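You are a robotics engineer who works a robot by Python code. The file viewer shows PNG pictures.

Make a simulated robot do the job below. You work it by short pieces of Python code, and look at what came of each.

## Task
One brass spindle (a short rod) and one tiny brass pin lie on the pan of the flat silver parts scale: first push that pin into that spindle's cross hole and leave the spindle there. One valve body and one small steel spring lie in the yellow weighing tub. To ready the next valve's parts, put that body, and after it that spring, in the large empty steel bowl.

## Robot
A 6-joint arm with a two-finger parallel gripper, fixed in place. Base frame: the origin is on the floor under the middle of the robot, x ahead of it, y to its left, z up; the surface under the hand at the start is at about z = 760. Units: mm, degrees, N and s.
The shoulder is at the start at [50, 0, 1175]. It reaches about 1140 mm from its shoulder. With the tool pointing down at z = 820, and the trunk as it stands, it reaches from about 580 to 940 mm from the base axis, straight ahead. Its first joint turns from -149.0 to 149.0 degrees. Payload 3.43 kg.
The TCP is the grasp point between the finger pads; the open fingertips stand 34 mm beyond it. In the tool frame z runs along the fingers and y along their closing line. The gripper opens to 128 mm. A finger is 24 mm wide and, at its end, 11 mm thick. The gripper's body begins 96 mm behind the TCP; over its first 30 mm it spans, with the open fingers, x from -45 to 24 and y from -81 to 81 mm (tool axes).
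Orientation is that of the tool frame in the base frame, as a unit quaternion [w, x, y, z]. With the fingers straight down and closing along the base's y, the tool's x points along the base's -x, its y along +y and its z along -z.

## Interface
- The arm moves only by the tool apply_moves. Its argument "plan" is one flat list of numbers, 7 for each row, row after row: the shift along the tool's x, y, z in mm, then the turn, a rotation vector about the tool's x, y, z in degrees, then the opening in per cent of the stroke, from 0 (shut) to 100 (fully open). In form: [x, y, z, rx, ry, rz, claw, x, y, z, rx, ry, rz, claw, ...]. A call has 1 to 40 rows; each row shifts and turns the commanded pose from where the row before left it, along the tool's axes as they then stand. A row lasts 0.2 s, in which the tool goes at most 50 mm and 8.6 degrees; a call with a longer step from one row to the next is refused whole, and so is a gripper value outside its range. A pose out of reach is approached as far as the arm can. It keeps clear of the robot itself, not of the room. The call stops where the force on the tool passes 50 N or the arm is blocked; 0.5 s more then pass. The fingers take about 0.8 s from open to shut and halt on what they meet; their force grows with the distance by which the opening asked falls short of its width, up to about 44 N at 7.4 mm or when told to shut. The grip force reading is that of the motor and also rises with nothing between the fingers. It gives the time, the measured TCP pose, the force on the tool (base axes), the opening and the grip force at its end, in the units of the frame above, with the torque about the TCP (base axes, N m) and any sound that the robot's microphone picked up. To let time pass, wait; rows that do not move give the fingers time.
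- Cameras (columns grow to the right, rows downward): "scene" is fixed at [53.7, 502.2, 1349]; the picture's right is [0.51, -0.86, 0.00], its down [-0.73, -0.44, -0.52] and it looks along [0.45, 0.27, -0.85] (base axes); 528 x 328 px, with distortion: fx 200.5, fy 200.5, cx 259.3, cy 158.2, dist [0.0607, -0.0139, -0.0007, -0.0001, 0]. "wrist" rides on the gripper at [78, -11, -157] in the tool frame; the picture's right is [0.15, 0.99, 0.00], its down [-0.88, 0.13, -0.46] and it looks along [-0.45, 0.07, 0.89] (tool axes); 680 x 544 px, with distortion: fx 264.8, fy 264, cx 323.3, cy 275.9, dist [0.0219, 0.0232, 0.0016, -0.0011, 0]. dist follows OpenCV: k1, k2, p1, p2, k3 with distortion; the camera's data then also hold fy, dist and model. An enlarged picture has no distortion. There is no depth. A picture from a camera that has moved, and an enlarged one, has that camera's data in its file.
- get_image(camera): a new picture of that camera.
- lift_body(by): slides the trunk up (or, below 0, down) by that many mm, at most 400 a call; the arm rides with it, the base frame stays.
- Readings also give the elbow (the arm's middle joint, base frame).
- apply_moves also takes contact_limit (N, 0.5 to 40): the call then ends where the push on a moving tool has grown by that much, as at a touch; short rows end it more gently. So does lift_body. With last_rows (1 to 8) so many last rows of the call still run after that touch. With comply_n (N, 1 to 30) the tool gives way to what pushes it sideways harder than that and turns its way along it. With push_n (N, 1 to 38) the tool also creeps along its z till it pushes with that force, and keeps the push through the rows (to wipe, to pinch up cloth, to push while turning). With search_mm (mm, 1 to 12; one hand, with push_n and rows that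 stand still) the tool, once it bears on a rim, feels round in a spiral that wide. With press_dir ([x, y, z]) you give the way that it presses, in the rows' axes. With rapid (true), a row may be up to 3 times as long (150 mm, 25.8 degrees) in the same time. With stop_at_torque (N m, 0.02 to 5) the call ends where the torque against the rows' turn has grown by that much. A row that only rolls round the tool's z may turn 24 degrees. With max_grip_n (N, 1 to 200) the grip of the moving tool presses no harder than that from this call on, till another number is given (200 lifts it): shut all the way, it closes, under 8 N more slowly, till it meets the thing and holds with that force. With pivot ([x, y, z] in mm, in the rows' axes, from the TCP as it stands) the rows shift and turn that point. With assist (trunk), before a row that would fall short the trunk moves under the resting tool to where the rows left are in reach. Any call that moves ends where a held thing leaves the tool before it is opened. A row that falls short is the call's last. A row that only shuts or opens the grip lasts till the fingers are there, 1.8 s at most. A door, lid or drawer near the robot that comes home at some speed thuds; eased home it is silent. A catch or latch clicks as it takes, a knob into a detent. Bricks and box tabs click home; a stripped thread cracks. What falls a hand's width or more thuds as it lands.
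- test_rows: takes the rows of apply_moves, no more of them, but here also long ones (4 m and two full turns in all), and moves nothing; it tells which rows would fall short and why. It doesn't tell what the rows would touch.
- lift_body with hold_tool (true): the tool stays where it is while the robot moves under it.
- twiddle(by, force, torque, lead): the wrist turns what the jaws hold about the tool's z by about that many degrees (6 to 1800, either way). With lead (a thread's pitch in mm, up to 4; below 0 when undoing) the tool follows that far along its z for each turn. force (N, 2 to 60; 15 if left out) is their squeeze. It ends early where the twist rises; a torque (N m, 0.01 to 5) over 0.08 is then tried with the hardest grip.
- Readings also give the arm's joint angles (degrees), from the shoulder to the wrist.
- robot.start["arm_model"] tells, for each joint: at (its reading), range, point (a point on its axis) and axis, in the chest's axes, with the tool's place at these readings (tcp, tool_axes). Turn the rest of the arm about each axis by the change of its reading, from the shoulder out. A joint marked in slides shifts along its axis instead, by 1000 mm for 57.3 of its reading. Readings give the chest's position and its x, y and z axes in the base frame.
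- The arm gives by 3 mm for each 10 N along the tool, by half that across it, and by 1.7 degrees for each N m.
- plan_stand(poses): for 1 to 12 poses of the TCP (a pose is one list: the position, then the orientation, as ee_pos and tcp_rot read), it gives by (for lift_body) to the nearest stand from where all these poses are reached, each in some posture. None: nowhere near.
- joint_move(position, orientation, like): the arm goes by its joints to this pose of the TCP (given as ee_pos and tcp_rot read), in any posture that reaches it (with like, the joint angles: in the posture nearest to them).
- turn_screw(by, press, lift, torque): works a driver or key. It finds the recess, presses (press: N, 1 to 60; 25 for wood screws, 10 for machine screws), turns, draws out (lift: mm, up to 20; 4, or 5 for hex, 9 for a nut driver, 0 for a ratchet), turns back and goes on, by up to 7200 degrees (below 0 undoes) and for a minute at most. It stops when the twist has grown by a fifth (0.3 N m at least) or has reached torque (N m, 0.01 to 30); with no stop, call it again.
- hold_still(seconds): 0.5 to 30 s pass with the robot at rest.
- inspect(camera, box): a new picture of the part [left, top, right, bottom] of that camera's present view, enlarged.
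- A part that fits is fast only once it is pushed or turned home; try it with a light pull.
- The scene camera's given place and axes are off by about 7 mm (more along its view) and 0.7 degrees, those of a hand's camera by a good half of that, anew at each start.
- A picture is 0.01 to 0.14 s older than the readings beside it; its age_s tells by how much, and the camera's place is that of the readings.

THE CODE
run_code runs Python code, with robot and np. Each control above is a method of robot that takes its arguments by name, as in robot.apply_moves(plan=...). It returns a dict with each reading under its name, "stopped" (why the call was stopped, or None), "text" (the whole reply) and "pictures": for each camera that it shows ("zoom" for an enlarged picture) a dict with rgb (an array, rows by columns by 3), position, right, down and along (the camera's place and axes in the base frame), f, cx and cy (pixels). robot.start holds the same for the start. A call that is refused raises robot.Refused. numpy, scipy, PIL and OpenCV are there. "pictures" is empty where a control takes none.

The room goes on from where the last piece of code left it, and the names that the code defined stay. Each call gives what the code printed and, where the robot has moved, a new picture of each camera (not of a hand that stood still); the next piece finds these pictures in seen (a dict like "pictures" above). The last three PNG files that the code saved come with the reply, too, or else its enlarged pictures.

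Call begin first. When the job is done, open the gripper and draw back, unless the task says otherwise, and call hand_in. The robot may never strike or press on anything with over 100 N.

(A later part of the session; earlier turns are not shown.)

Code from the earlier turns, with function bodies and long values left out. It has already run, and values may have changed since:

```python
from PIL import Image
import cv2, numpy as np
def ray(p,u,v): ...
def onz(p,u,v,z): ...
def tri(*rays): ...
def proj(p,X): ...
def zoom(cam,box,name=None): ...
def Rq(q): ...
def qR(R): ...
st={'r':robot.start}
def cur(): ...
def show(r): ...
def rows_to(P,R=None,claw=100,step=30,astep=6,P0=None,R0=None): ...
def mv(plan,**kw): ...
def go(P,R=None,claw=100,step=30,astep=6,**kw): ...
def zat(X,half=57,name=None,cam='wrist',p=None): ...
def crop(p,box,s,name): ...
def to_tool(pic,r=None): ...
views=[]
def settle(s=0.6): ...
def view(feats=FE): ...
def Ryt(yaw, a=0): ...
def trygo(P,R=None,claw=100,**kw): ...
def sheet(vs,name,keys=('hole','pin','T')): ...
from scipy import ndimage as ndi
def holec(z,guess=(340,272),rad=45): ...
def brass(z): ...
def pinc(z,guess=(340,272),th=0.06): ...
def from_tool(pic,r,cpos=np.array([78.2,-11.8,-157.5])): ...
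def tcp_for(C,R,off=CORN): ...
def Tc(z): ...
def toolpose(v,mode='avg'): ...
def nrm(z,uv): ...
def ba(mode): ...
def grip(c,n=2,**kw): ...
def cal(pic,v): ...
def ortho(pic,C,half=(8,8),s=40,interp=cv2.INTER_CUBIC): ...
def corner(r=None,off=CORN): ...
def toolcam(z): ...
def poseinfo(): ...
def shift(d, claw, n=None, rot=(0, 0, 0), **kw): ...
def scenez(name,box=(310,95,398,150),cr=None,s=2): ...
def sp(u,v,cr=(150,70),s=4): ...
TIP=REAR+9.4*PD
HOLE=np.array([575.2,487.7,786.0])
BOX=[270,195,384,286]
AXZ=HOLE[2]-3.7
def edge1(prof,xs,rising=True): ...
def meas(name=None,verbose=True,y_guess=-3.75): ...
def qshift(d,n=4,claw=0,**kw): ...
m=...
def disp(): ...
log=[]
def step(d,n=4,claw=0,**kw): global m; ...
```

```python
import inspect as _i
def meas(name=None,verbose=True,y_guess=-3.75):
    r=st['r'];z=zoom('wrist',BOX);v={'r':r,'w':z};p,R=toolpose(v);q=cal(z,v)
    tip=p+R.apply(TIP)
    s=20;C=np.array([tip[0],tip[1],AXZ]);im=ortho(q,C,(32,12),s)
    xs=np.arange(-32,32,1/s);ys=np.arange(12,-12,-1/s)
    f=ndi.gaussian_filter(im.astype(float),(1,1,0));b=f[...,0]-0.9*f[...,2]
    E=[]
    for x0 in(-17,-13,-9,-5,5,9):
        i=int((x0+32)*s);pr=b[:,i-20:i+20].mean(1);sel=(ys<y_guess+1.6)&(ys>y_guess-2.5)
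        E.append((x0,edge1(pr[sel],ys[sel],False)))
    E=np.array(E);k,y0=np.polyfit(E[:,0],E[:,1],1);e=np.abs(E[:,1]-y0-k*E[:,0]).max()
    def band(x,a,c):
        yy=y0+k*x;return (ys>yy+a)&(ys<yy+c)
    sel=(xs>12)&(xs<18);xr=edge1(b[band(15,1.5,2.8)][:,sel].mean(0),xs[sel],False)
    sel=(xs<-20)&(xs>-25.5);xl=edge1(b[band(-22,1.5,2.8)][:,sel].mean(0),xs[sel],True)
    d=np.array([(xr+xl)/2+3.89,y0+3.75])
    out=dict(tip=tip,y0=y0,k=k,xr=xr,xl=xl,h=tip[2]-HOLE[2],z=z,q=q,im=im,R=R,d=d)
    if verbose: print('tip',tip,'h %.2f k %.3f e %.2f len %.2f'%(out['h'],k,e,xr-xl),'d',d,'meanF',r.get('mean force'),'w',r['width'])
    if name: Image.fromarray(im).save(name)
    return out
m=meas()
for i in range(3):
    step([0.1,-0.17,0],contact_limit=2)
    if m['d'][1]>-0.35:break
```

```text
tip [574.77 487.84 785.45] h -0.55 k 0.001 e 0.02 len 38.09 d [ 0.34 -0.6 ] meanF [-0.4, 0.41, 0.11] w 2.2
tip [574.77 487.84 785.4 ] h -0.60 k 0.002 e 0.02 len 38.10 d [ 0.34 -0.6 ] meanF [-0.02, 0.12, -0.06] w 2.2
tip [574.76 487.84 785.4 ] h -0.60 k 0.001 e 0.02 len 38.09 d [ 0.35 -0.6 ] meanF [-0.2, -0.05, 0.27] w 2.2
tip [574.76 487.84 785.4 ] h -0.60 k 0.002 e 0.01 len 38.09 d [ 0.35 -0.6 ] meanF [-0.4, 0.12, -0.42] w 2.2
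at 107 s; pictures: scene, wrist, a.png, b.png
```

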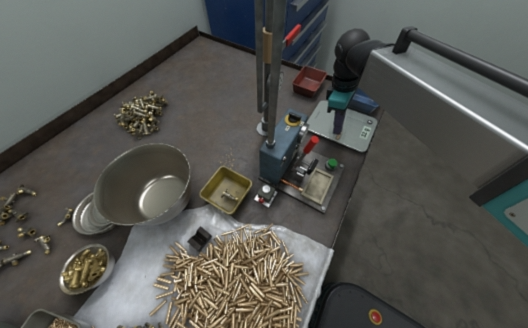

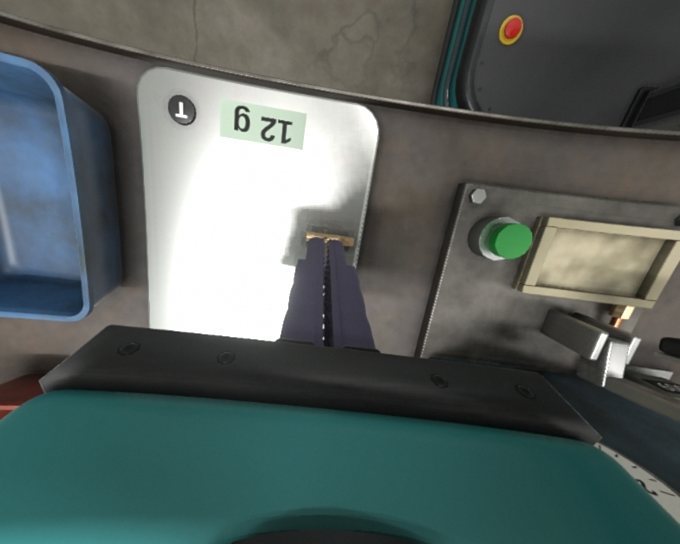

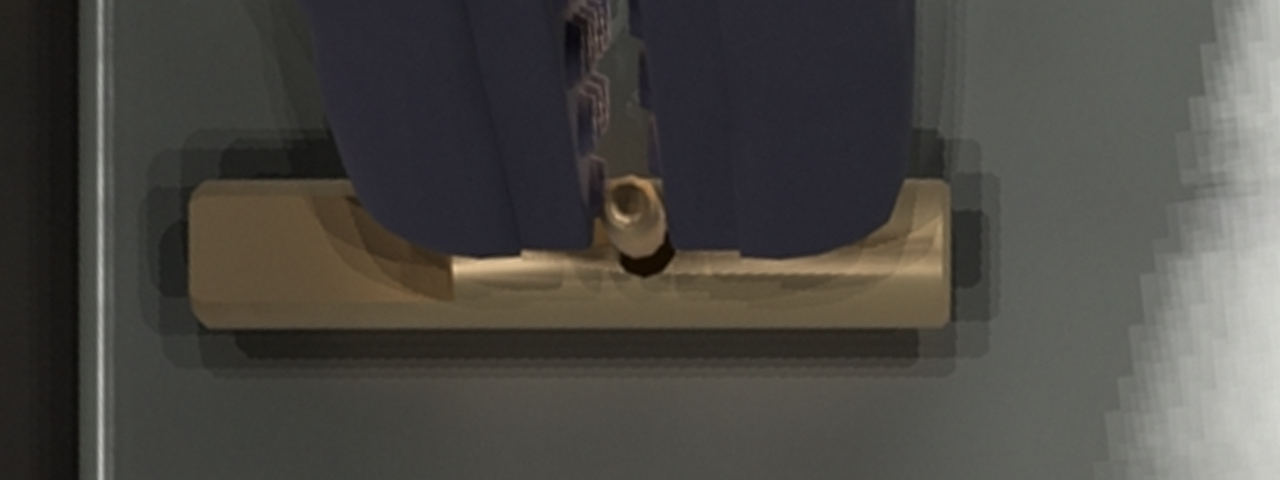

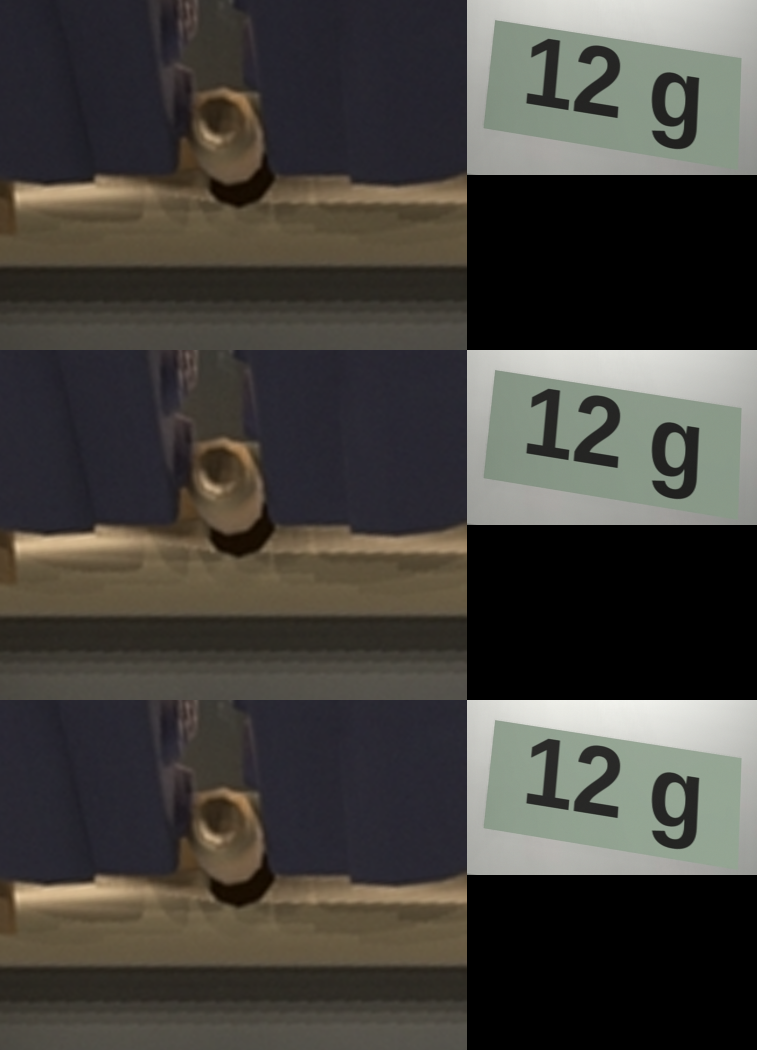

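```python
settle(2);m=meas()
for i in range(3):
    if m['d'][1]>-0.35:break
    step([0.03,-0.15,0],contact_limit=2)
```

```text
tip [574.77 487.84 785.45] h -0.55 k 0.000 e 0.00 len 38.10 d [ 0.34 -0.6 ] meanF [0.12, -0.2, 0.13] w 2.2
tip [574.76 487.84 785.45] h -0.55 k 0.001 e 0.02 len 38.10 d [ 0.34 -0.6 ] meanF [0.12, -0.01, -0.38] w 2.2
tip [574.77 487.84 785.45] h -0.55 k 0.001 e 0.02 len 38.10 d [ 0.34 -0.59] meanF [0.18, 0.12, -0.28] w 2.2
tip [574.77 487.84 785.45] h -0.55 k 0.001 e 0.00 len 38.10 d [ 0.34 -0.59] meanF [0.0, -0.04, 0.09] w 2.2
at 114 s; pictures: scene, wrist, a.png, b.png
```

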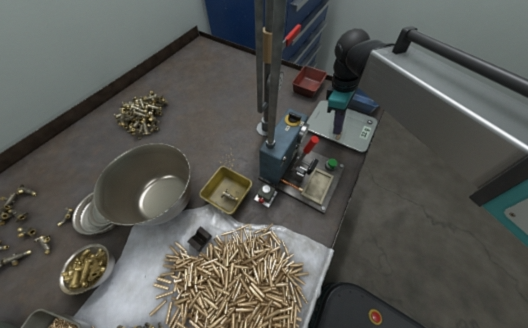

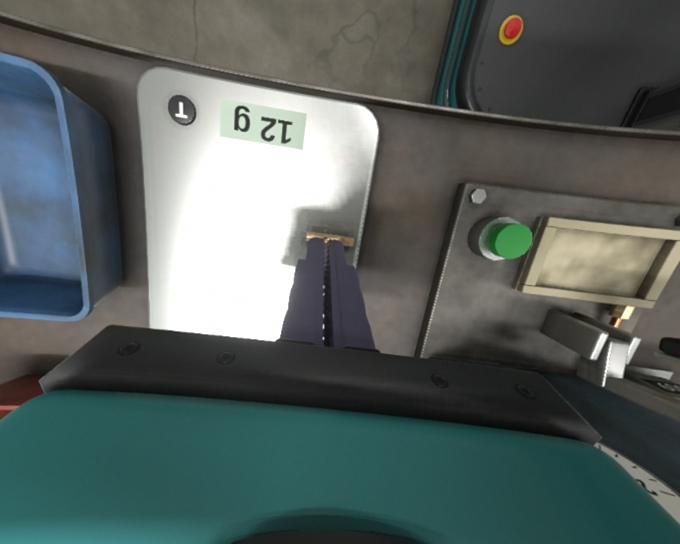

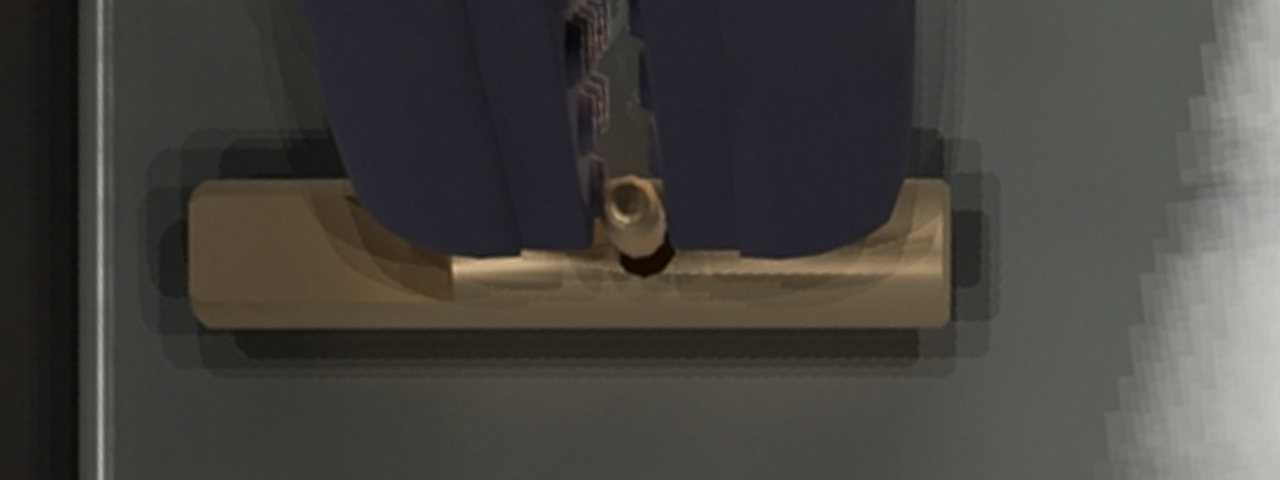

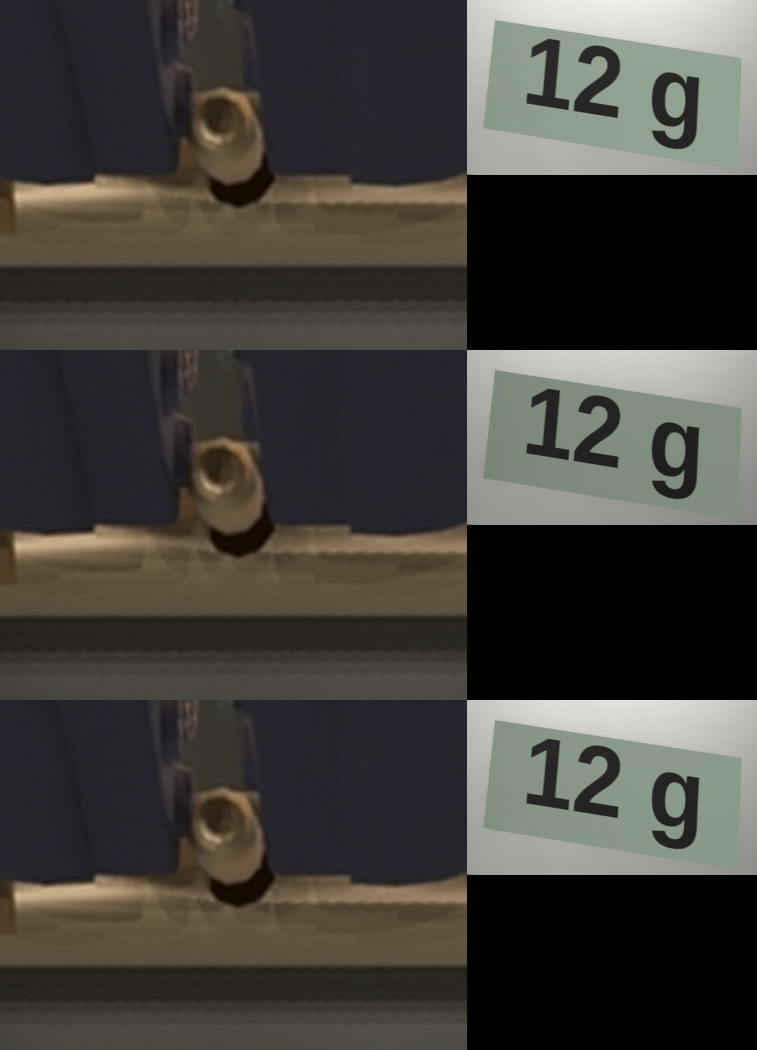

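```python
def lift(by,**kw):
    global m
    r=robot.lift_body(by=by,**kw);st['r']=r;print(r['stopped'],r['chest position'],r['joint angles']);settle();m=meas('a.png')
    log.append(np.hstack([cv2.resize(m['im'][100:400,440:840],(467,350)),np.vstack([disp(),np.zeros((175,290,3),np.uint8)])]))
    Image.fromarray(np.vstack(log[-2:])).save('b.png')
print(st['r']['chest position'])
lift(1.0)
```

```text
[-0.2, -0.4, 1174.6]
None [-0.2, -0.5, 1174.6] [-46.5, 81.8, 0.0, 14.5, -8.0, -90.8, -42.8]
tip [574.55 487.24 786.54] h 0.54 k 0.001 e 0.02 len 38.11 d [-0.11  0.25] meanF [-0.2, 0.06, 0.25] w 2.2
at 115 s; pictures: scene, wrist, a.png, b.png
```

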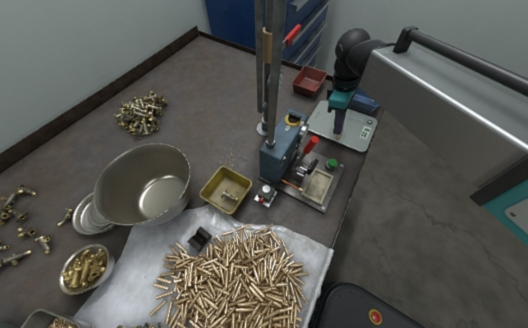

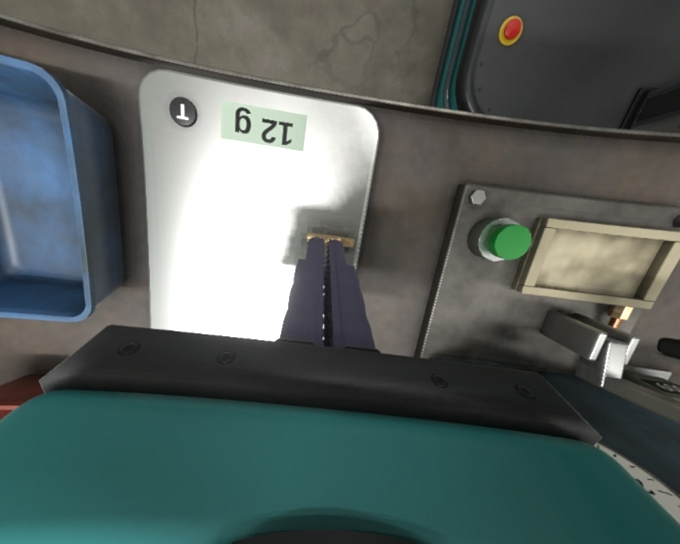

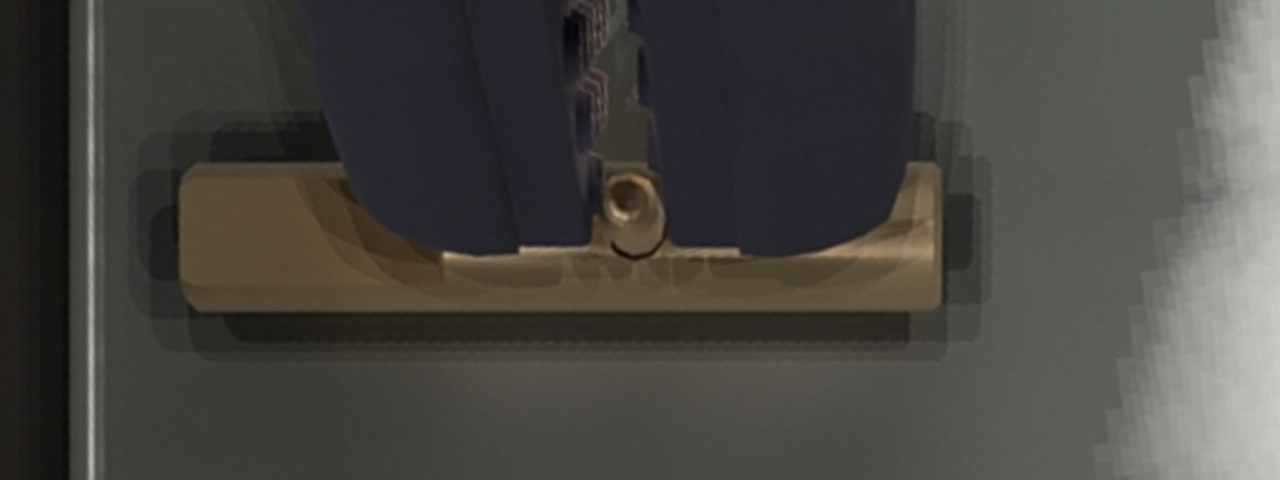

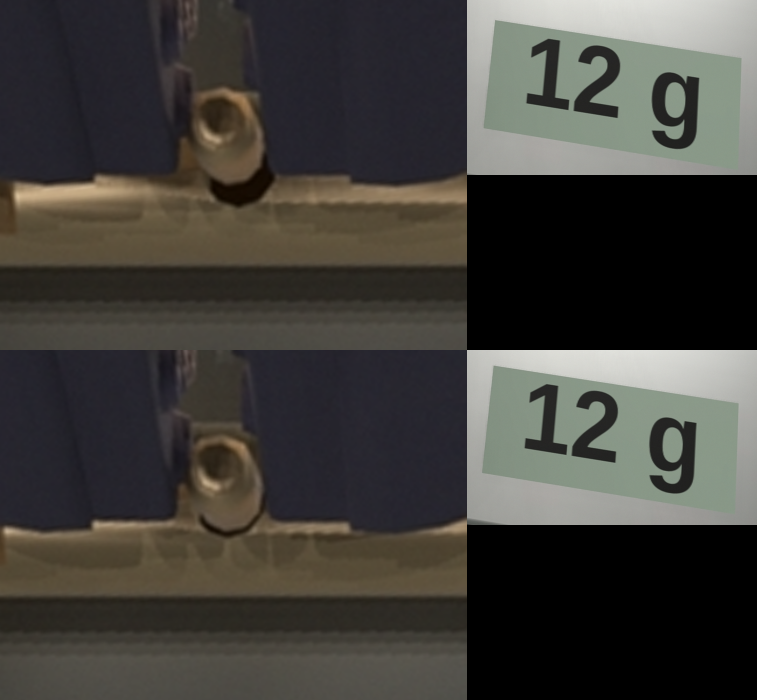

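```python
lift(-2.5,contact_limit=2.5)
```

```text
None [-0.2, -0.4, 1174.6] [-46.5, 81.6, 0.0, 14.6, -8.0, -90.6, -42.7]
tip [574.27 487.4  784.19] h -1.81 k 0.001 e 0.00 len 38.14 d [0.06 0.26] meanF [0.35, -0.07, 0.27] w 2.2
at 116 s; pictures: scene, wrist, a.png, b.png
```

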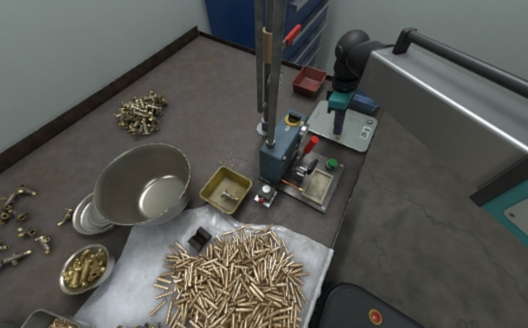

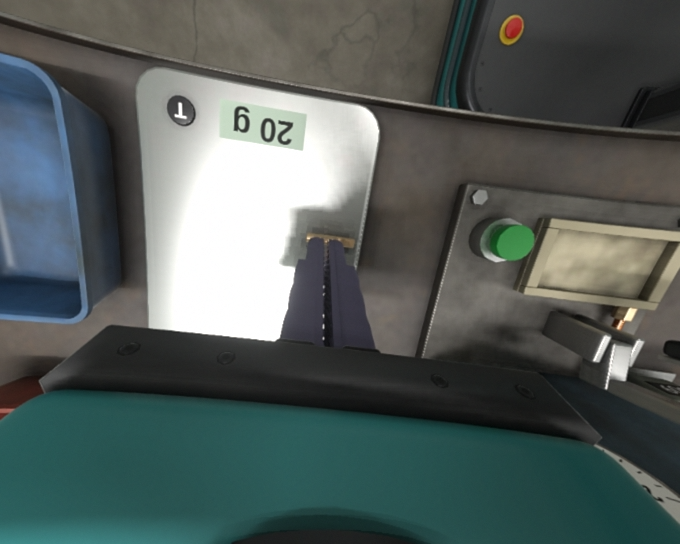

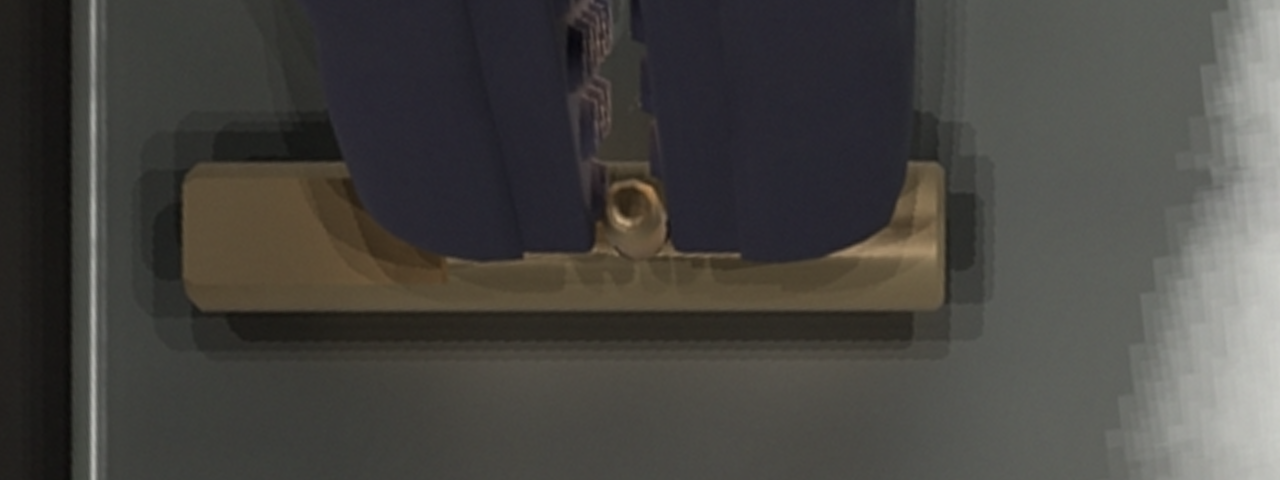

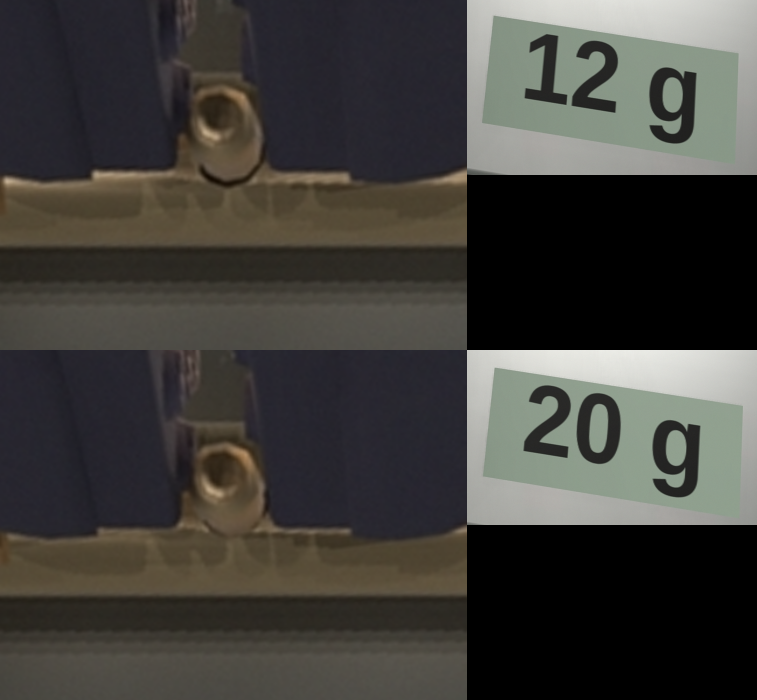

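```python
step([0,0.1,-1.5],n=5,contact_limit=3)
if abs(st['r']['mean force'][2])<1.5: step([0,0,-1.0],n=4,contact_limit=3)
show(st['r'])
```

```text
tip [573.89 488.04 783.38] h -2.62 k 0.001 e 0.02 len 38.19 d [0.1  0.25] meanF [0.23, -0.04, 0.14] w 2.2
tip [574.85 488.13 782.61] h -3.39 k 0.000 e 0.00 len 38.19 d [ 0.08 -0.21] meanF [-0.7, -0.2, 2.49] w 2.2
t 119.6 pos [576.0, 505.0, 818.5] q [-0.077, -0.702, 0.705, -0.071] F [-1.3, 0.2, 1.5] M [-0.07, -0.01, 0.02] w 2.2 g 11.9 stop None
  j [-46.6, 81.4, 0.0, 14.7, -8.0, -90.6, -42.7] trunk [-649.0, 61.0]
at 120 s; pictures: scene, wrist, a.png, b.png
```

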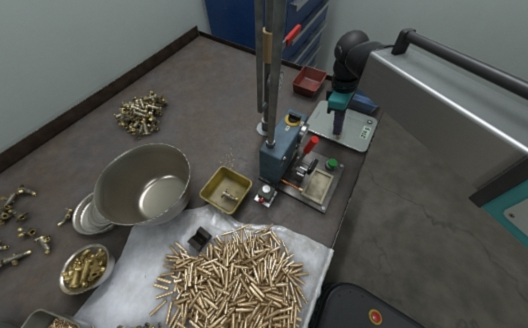

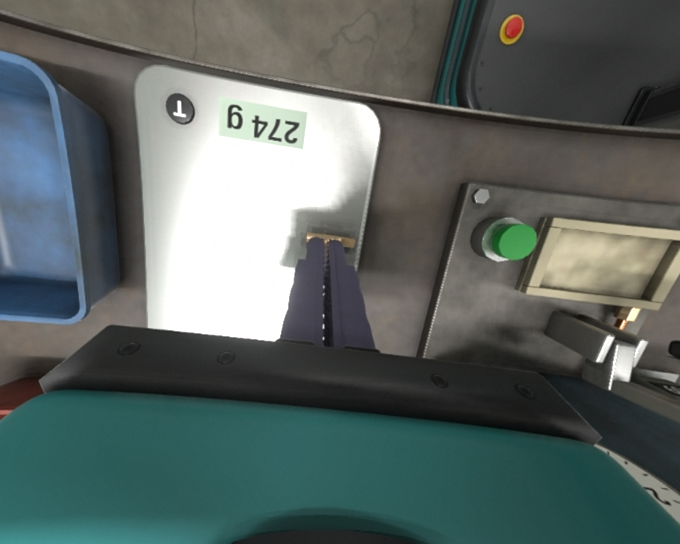

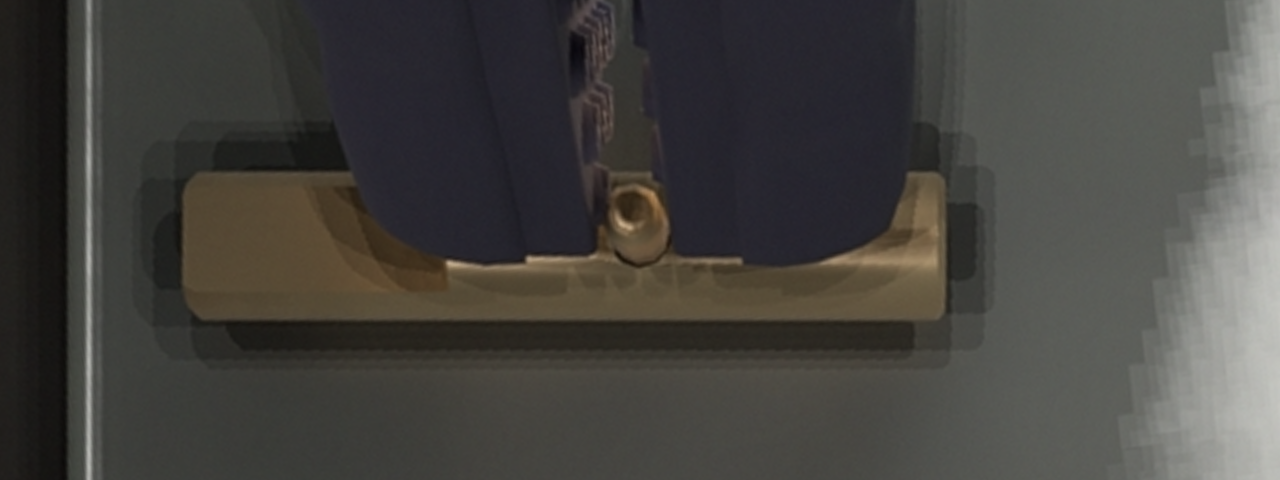

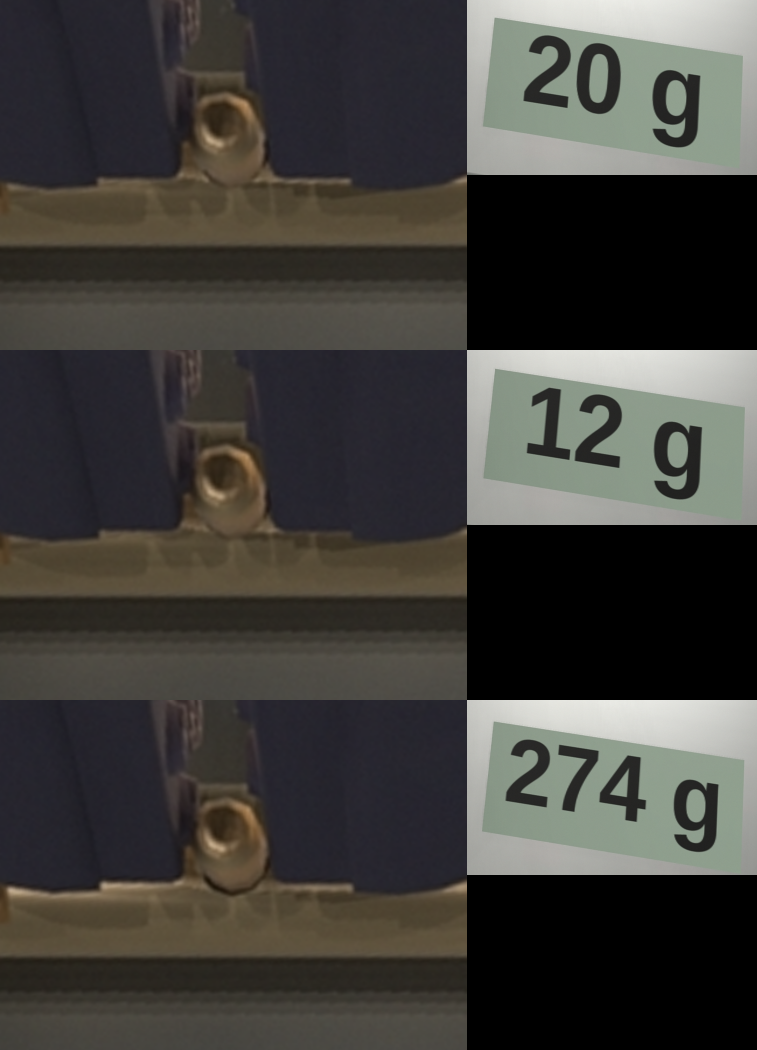

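```python
step([0,0,-1.0],n=5,contact_limit=6);show(st['r'])
step([0,0,-1.0],n=5,contact_limit=6);show(st['r']);print(st['r']['text'])
```

```text
tip [574.87 488.2  782.62] h -3.38 k 0.001 e 0.01 len 38.19 d [ 0.13 -0.28] meanF [0.2, -0.02, 2.58] w 2.2
t 121.3 pos [575.9, 505.1, 818.5] q [-0.076, -0.702, 0.704, -0.073] F [0.3, 1.1, 2.2] M [0.0, -0.03, 0.01] w 2.2 g 11.5 stop None
  j [-46.6, 81.4, 0.0, 14.6, -8.0, -90.5, -42.7] trunk [-649.0, 61.0]
tip [574.8  488.32 782.45] h -3.55 k 0.000 e 0.00 len 38.18 d [ 0.14 -0.35] meanF [0.13, 0.43, 4.28] w 2.2
t 123.1 pos [575.8, 505.2, 818.3] q [-0.076, -0.702, 0.704, -0.073] F [0.6, 0.0, 4.9] M [-0.05, -0.03, 0.03] w 2.2 g 11.2 stop None
  j [-46.6, 81.4, 0.0, 14.7, -8.1, -90.5, -42.7] trunk [-649.0, 61.0]
time: 123.1
ee_pos: [575.8, 505.2, 818.3]
tcp_rot: [-0.076, -0.702, 0.704, -0.073]
wrist_force: [0.6, 0.0, 4.9]
mean force: [0.13, 0.43, 4.28]
moment: [-0.05, -0.03, 0.03]
width: 2.2
grasp_force: 11.2
joint angles: [-46.6, 81.4, 0.0, 14.7, -8.1, -90.5, -42.7]
elbow: [509.0, 484.7, 1073.3]
trunk travel left (down, up): [-649.0, 61.0]
chest position: [-0.5, -0.6, 1174.7]
chest axes: [[1.0, 0.0, 0.0003], [0.0, 1.0, 0.0001], [-0.0003, -0.0001, 1.0]]
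at 123 s; pictures: scene, wrist, a.png, b.png
```

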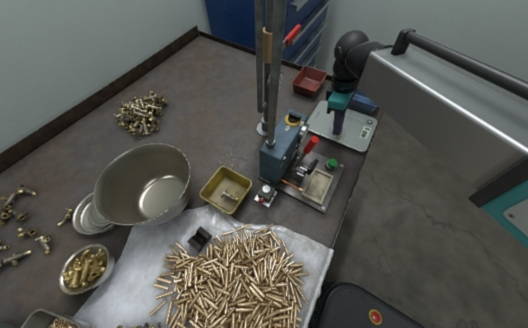

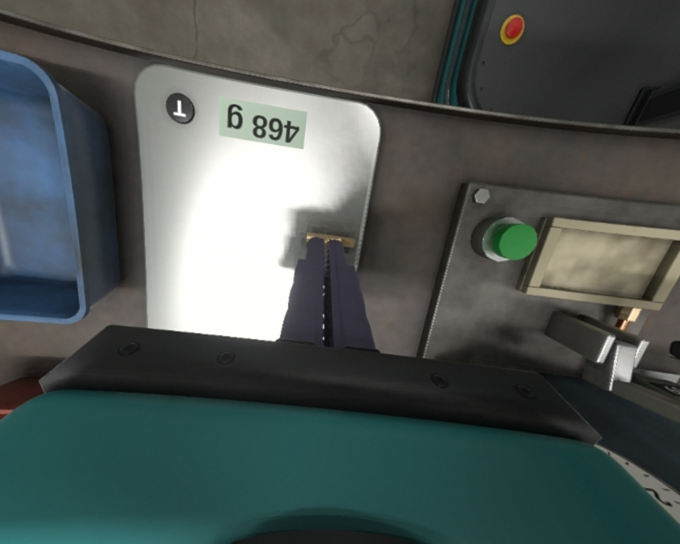

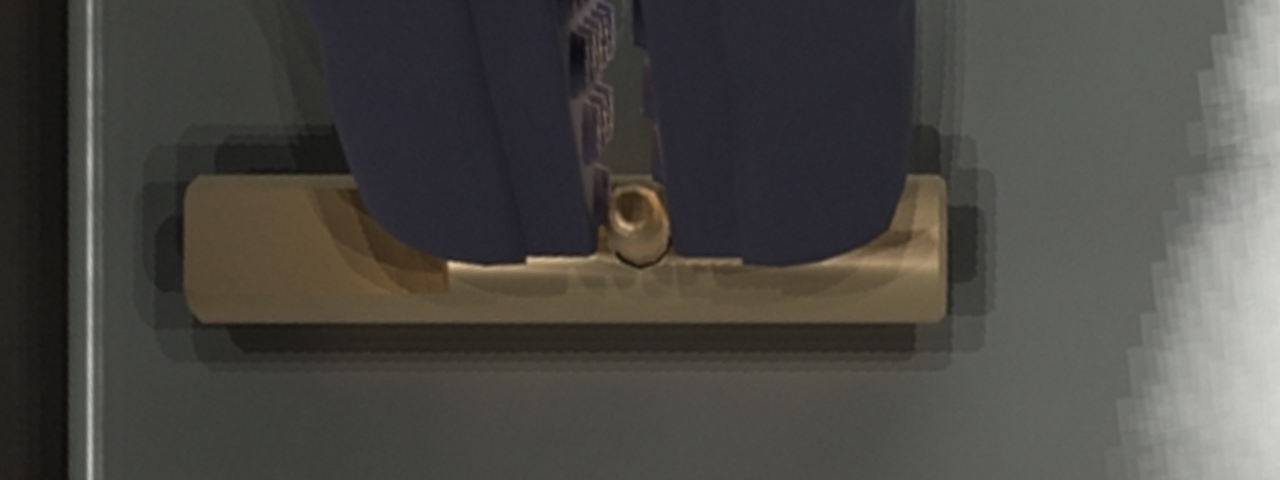

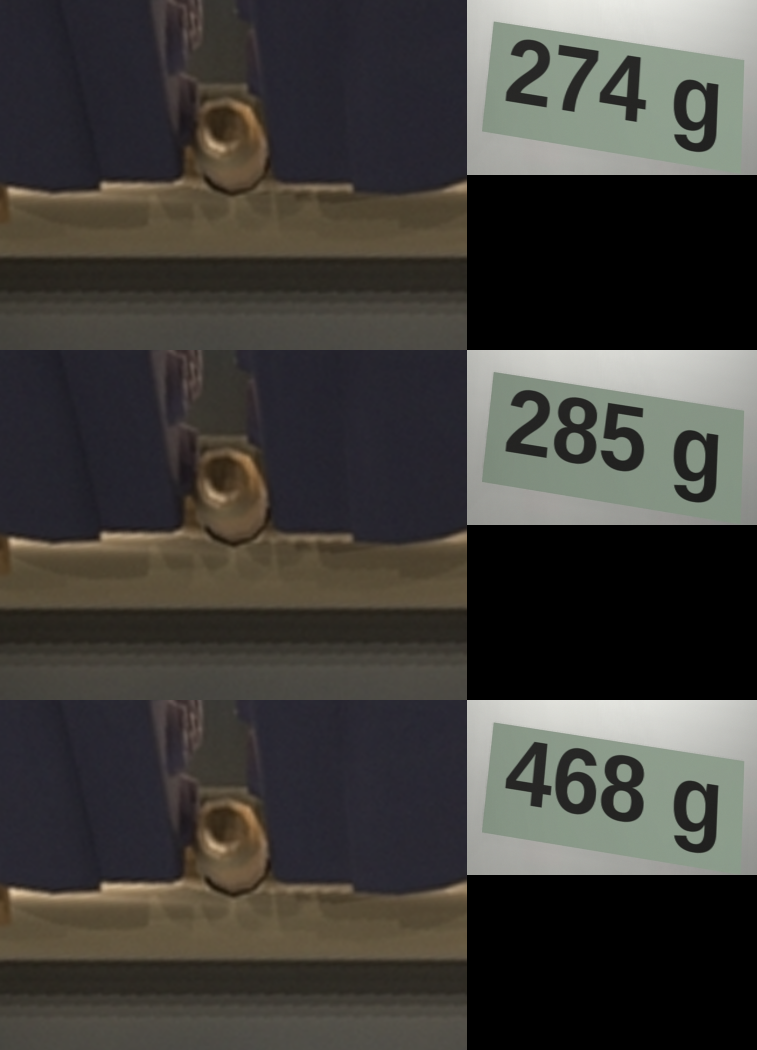

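```python
for i in range(4):
    step([0,-0.1,0.7],n=3)
    if st['r']['mean force'][2]<1.2:break
r=grip(6,4);settle();m=meas()
z=zoom('wrist',BOX);crop(z,(240,200,440,340),5,'c.png')
```

```text
tip [574.81 488.28 782.45] h -3.55 k 0.000 e 0.01 len 38.18 d [ 0.13 -0.34] meanF [0.16, 0.31, 4.55] w 2.2
tip [574.17 486.94 781.86] h -4.14 k 0.001 e 0.01 len 38.03 d [0.21 0.36] meanF [0.25, -0.31, 2.87] w 2.2
tip [574.17 486.94 781.86] h -4.14 k 0.002 e 0.01 len 38.00 d [0.2  0.38] meanF [0.38, -0.02, 3.04] w 2.2
tip [574.08 486.9  782.03] h -3.97 k 0.002 e 0.01 len 38.01 d [0.19 0.38] meanF [0.28, -0.62, 0.94] w 2.2
claw 6 w 8.7 g 0.0 t 130.0 None
tip [575.15 488.2  782.05] h -3.95 k 0.002 e 0.02 len 38.10 d [-0.37 -0.26] meanF [-0.21, 0.09, -0.07] w 8.7
at 131 s; pictures: scene, wrist, a.png, b.png, c.png
```

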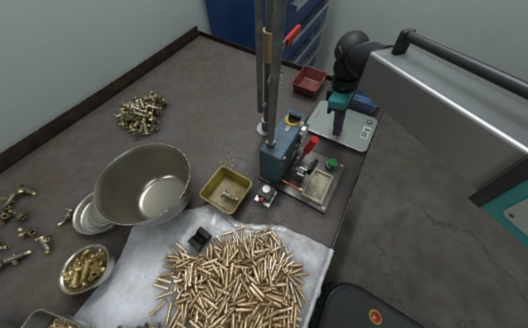

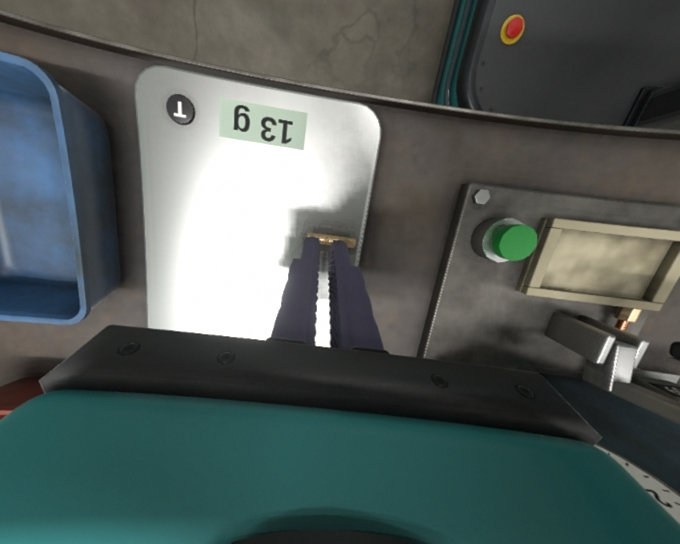

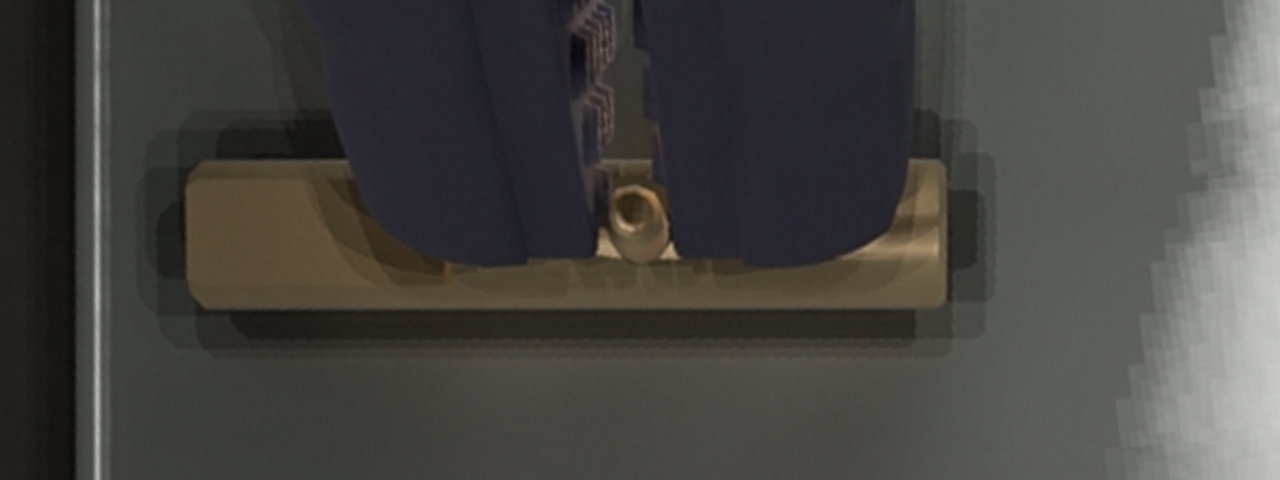

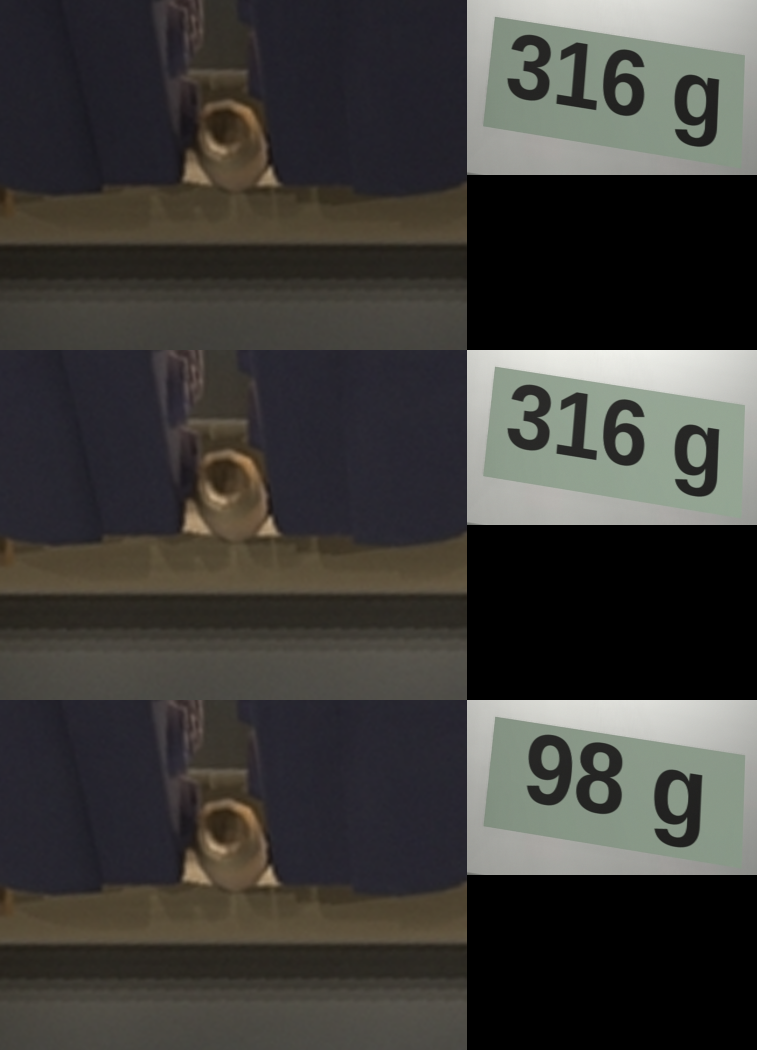

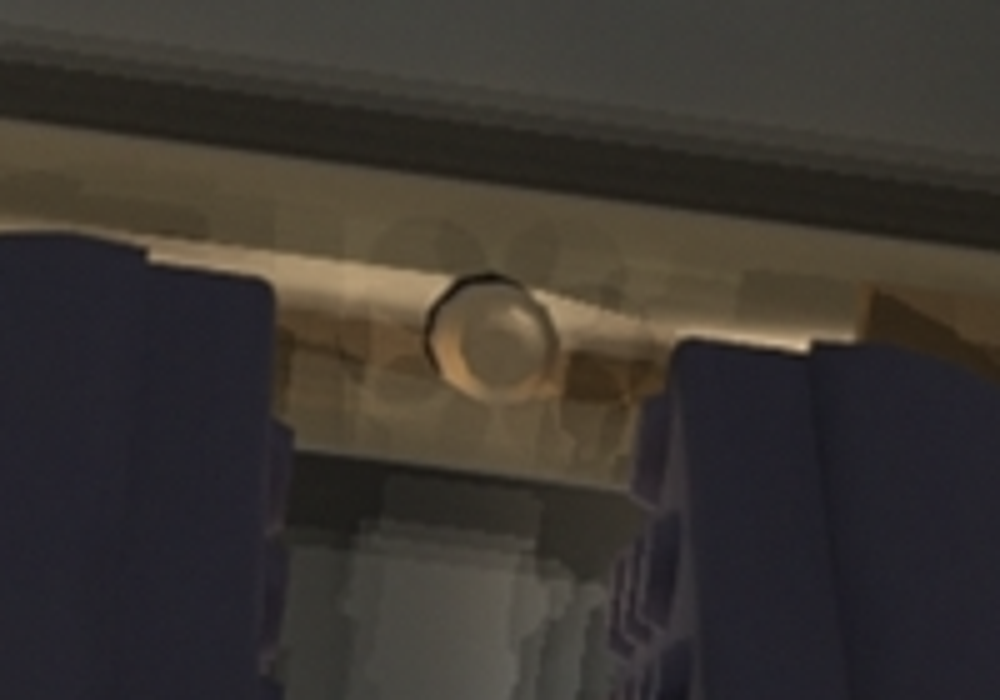

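```python
grip(14,2)
shift([0,0,8],14,n=4);shift([0,0,32],14,n=4)
R=Ryt(90,55)
trygo(tcp_for([605,500,822],R),R,claw=14,astep=4)
v=view({'hole':HOLE})
Image.fromarray(v['z']['hole']['rgb']).save('a.png');crop(v['z']['hole'],(250,210,450,350),5,'b.png')
```

```text
claw 14 w 17.8 g 0.2 t 131.6 None
t 132.9 pos [575.1, 505.2, 827.9] q [-0.076, -0.702, 0.704, -0.072] F [0.8, 0.1, 0.7] M [-0.01, 0.01, 0.01] w 17.8 g 0.1 stop None
  j [-46.6, 82.0, 0.0, 14.5, -8.0, -91.1, -42.8] trunk [-649.0, 61.0]
t 134.1 pos [574.6, 504.8, 860.2] q [-0.076, -0.702, 0.704, -0.072] F [0.3, -0.3, 0.0] M [0.0, -0.01, 0.02] w 17.8 g 0.0 stop None
  j [-46.5, 84.5, 0.0, 14.3, -8.0, -93.5, -43.1] trunk [-649.0, 61.0]
t 137.9 pos [606.1, 478.2, 850.7] q [-0.327, 0.628, -0.626, -0.327] F [-0.6, 0.6, 0.0] M [0.01, 0.02, 0.02] w 17.8 g 0.1 stop None
  j [-26.4, 73.6, 0.0, 7.3, 58.7, -59.3, -89.2] trunk [-649.0, 61.0]
cam in tool [  77.08  -11.19 -157.49] [605.9, 478.3, 850.5] [0.327, -0.627, 0.628, 0.325]
at 139 s; pictures: scene, wrist, a.png, b.png
```

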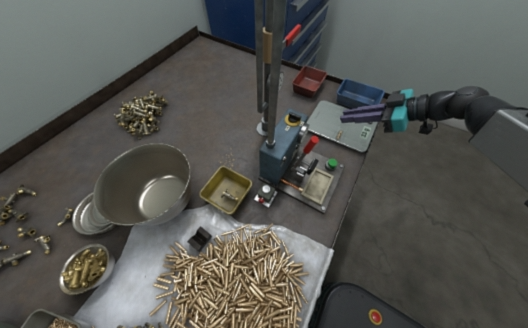

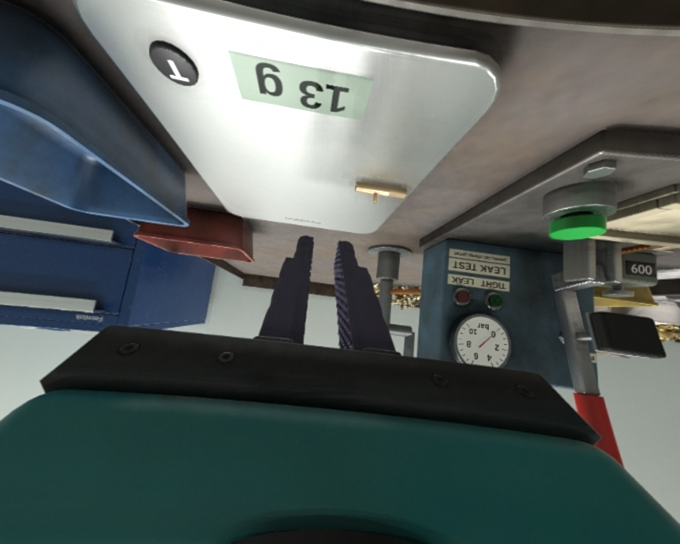

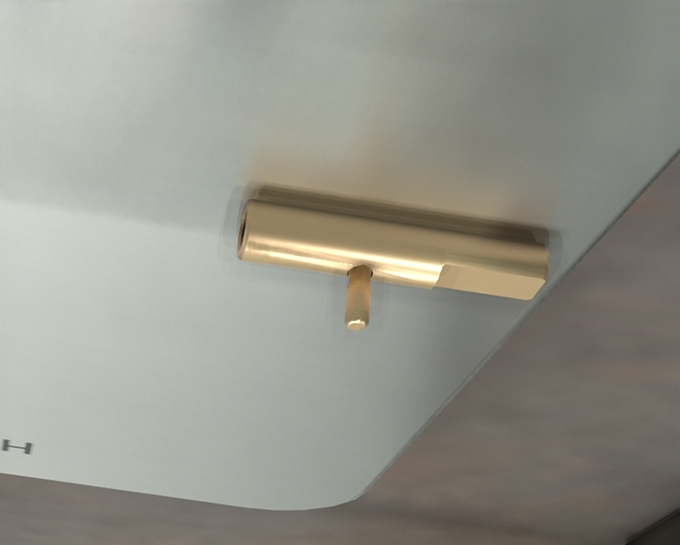

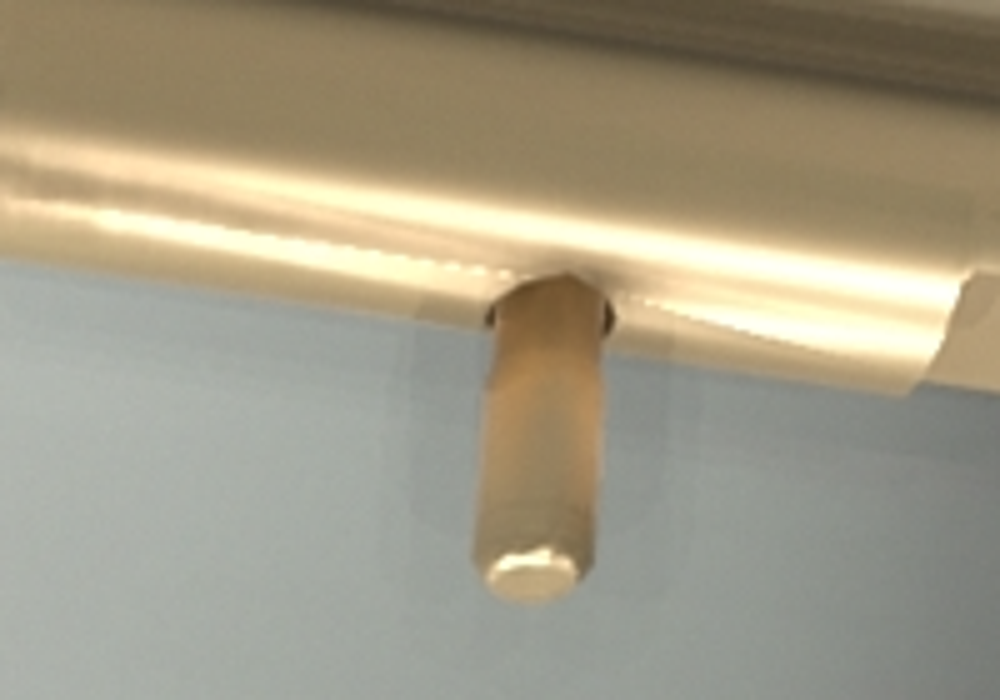

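```python
vs=views[-1];qs=cal(vs['z']['hole'],vs)
R=Ryt(90,0)
trygo(tcp_for([586,535,825],R),R,claw=14,astep=4)
vt=view({'hole':HOLE});qt=cal(vt['z']['hole'],vt)
print(qt['position'])
im=ortho(qt,HOLE,(26,8),24);Image.fromarray(im).save('a.png')
crop(vt['z']['hole'],(270,210,450,330),6,'b.png')
zs=scenez('c.png',cr=(140,200,230,280),s=8)
```

```text
t 141.7 pos [585.8, 547.5, 860.1] q [0.0, 0.709, -0.705, -0.002] F [0.0, -0.2, -0.5] M [0.02, 0.03, 0.0] w 17.8 g 0.0 stop None
  j [-45.5, 84.8, 0.0, 14.3, 0.2, -84.9, -44.9] trunk [-649.0, 61.0]
cam in tool [  78.1   -10.39 -156.08] [585.8, 547.3, 860.1] [0.0, 0.709, -0.705, -0.003]
[ 597.52  468.98 1016.09]
at 142 s; pictures: scene, wrist, a.png, b.png, c.png
```

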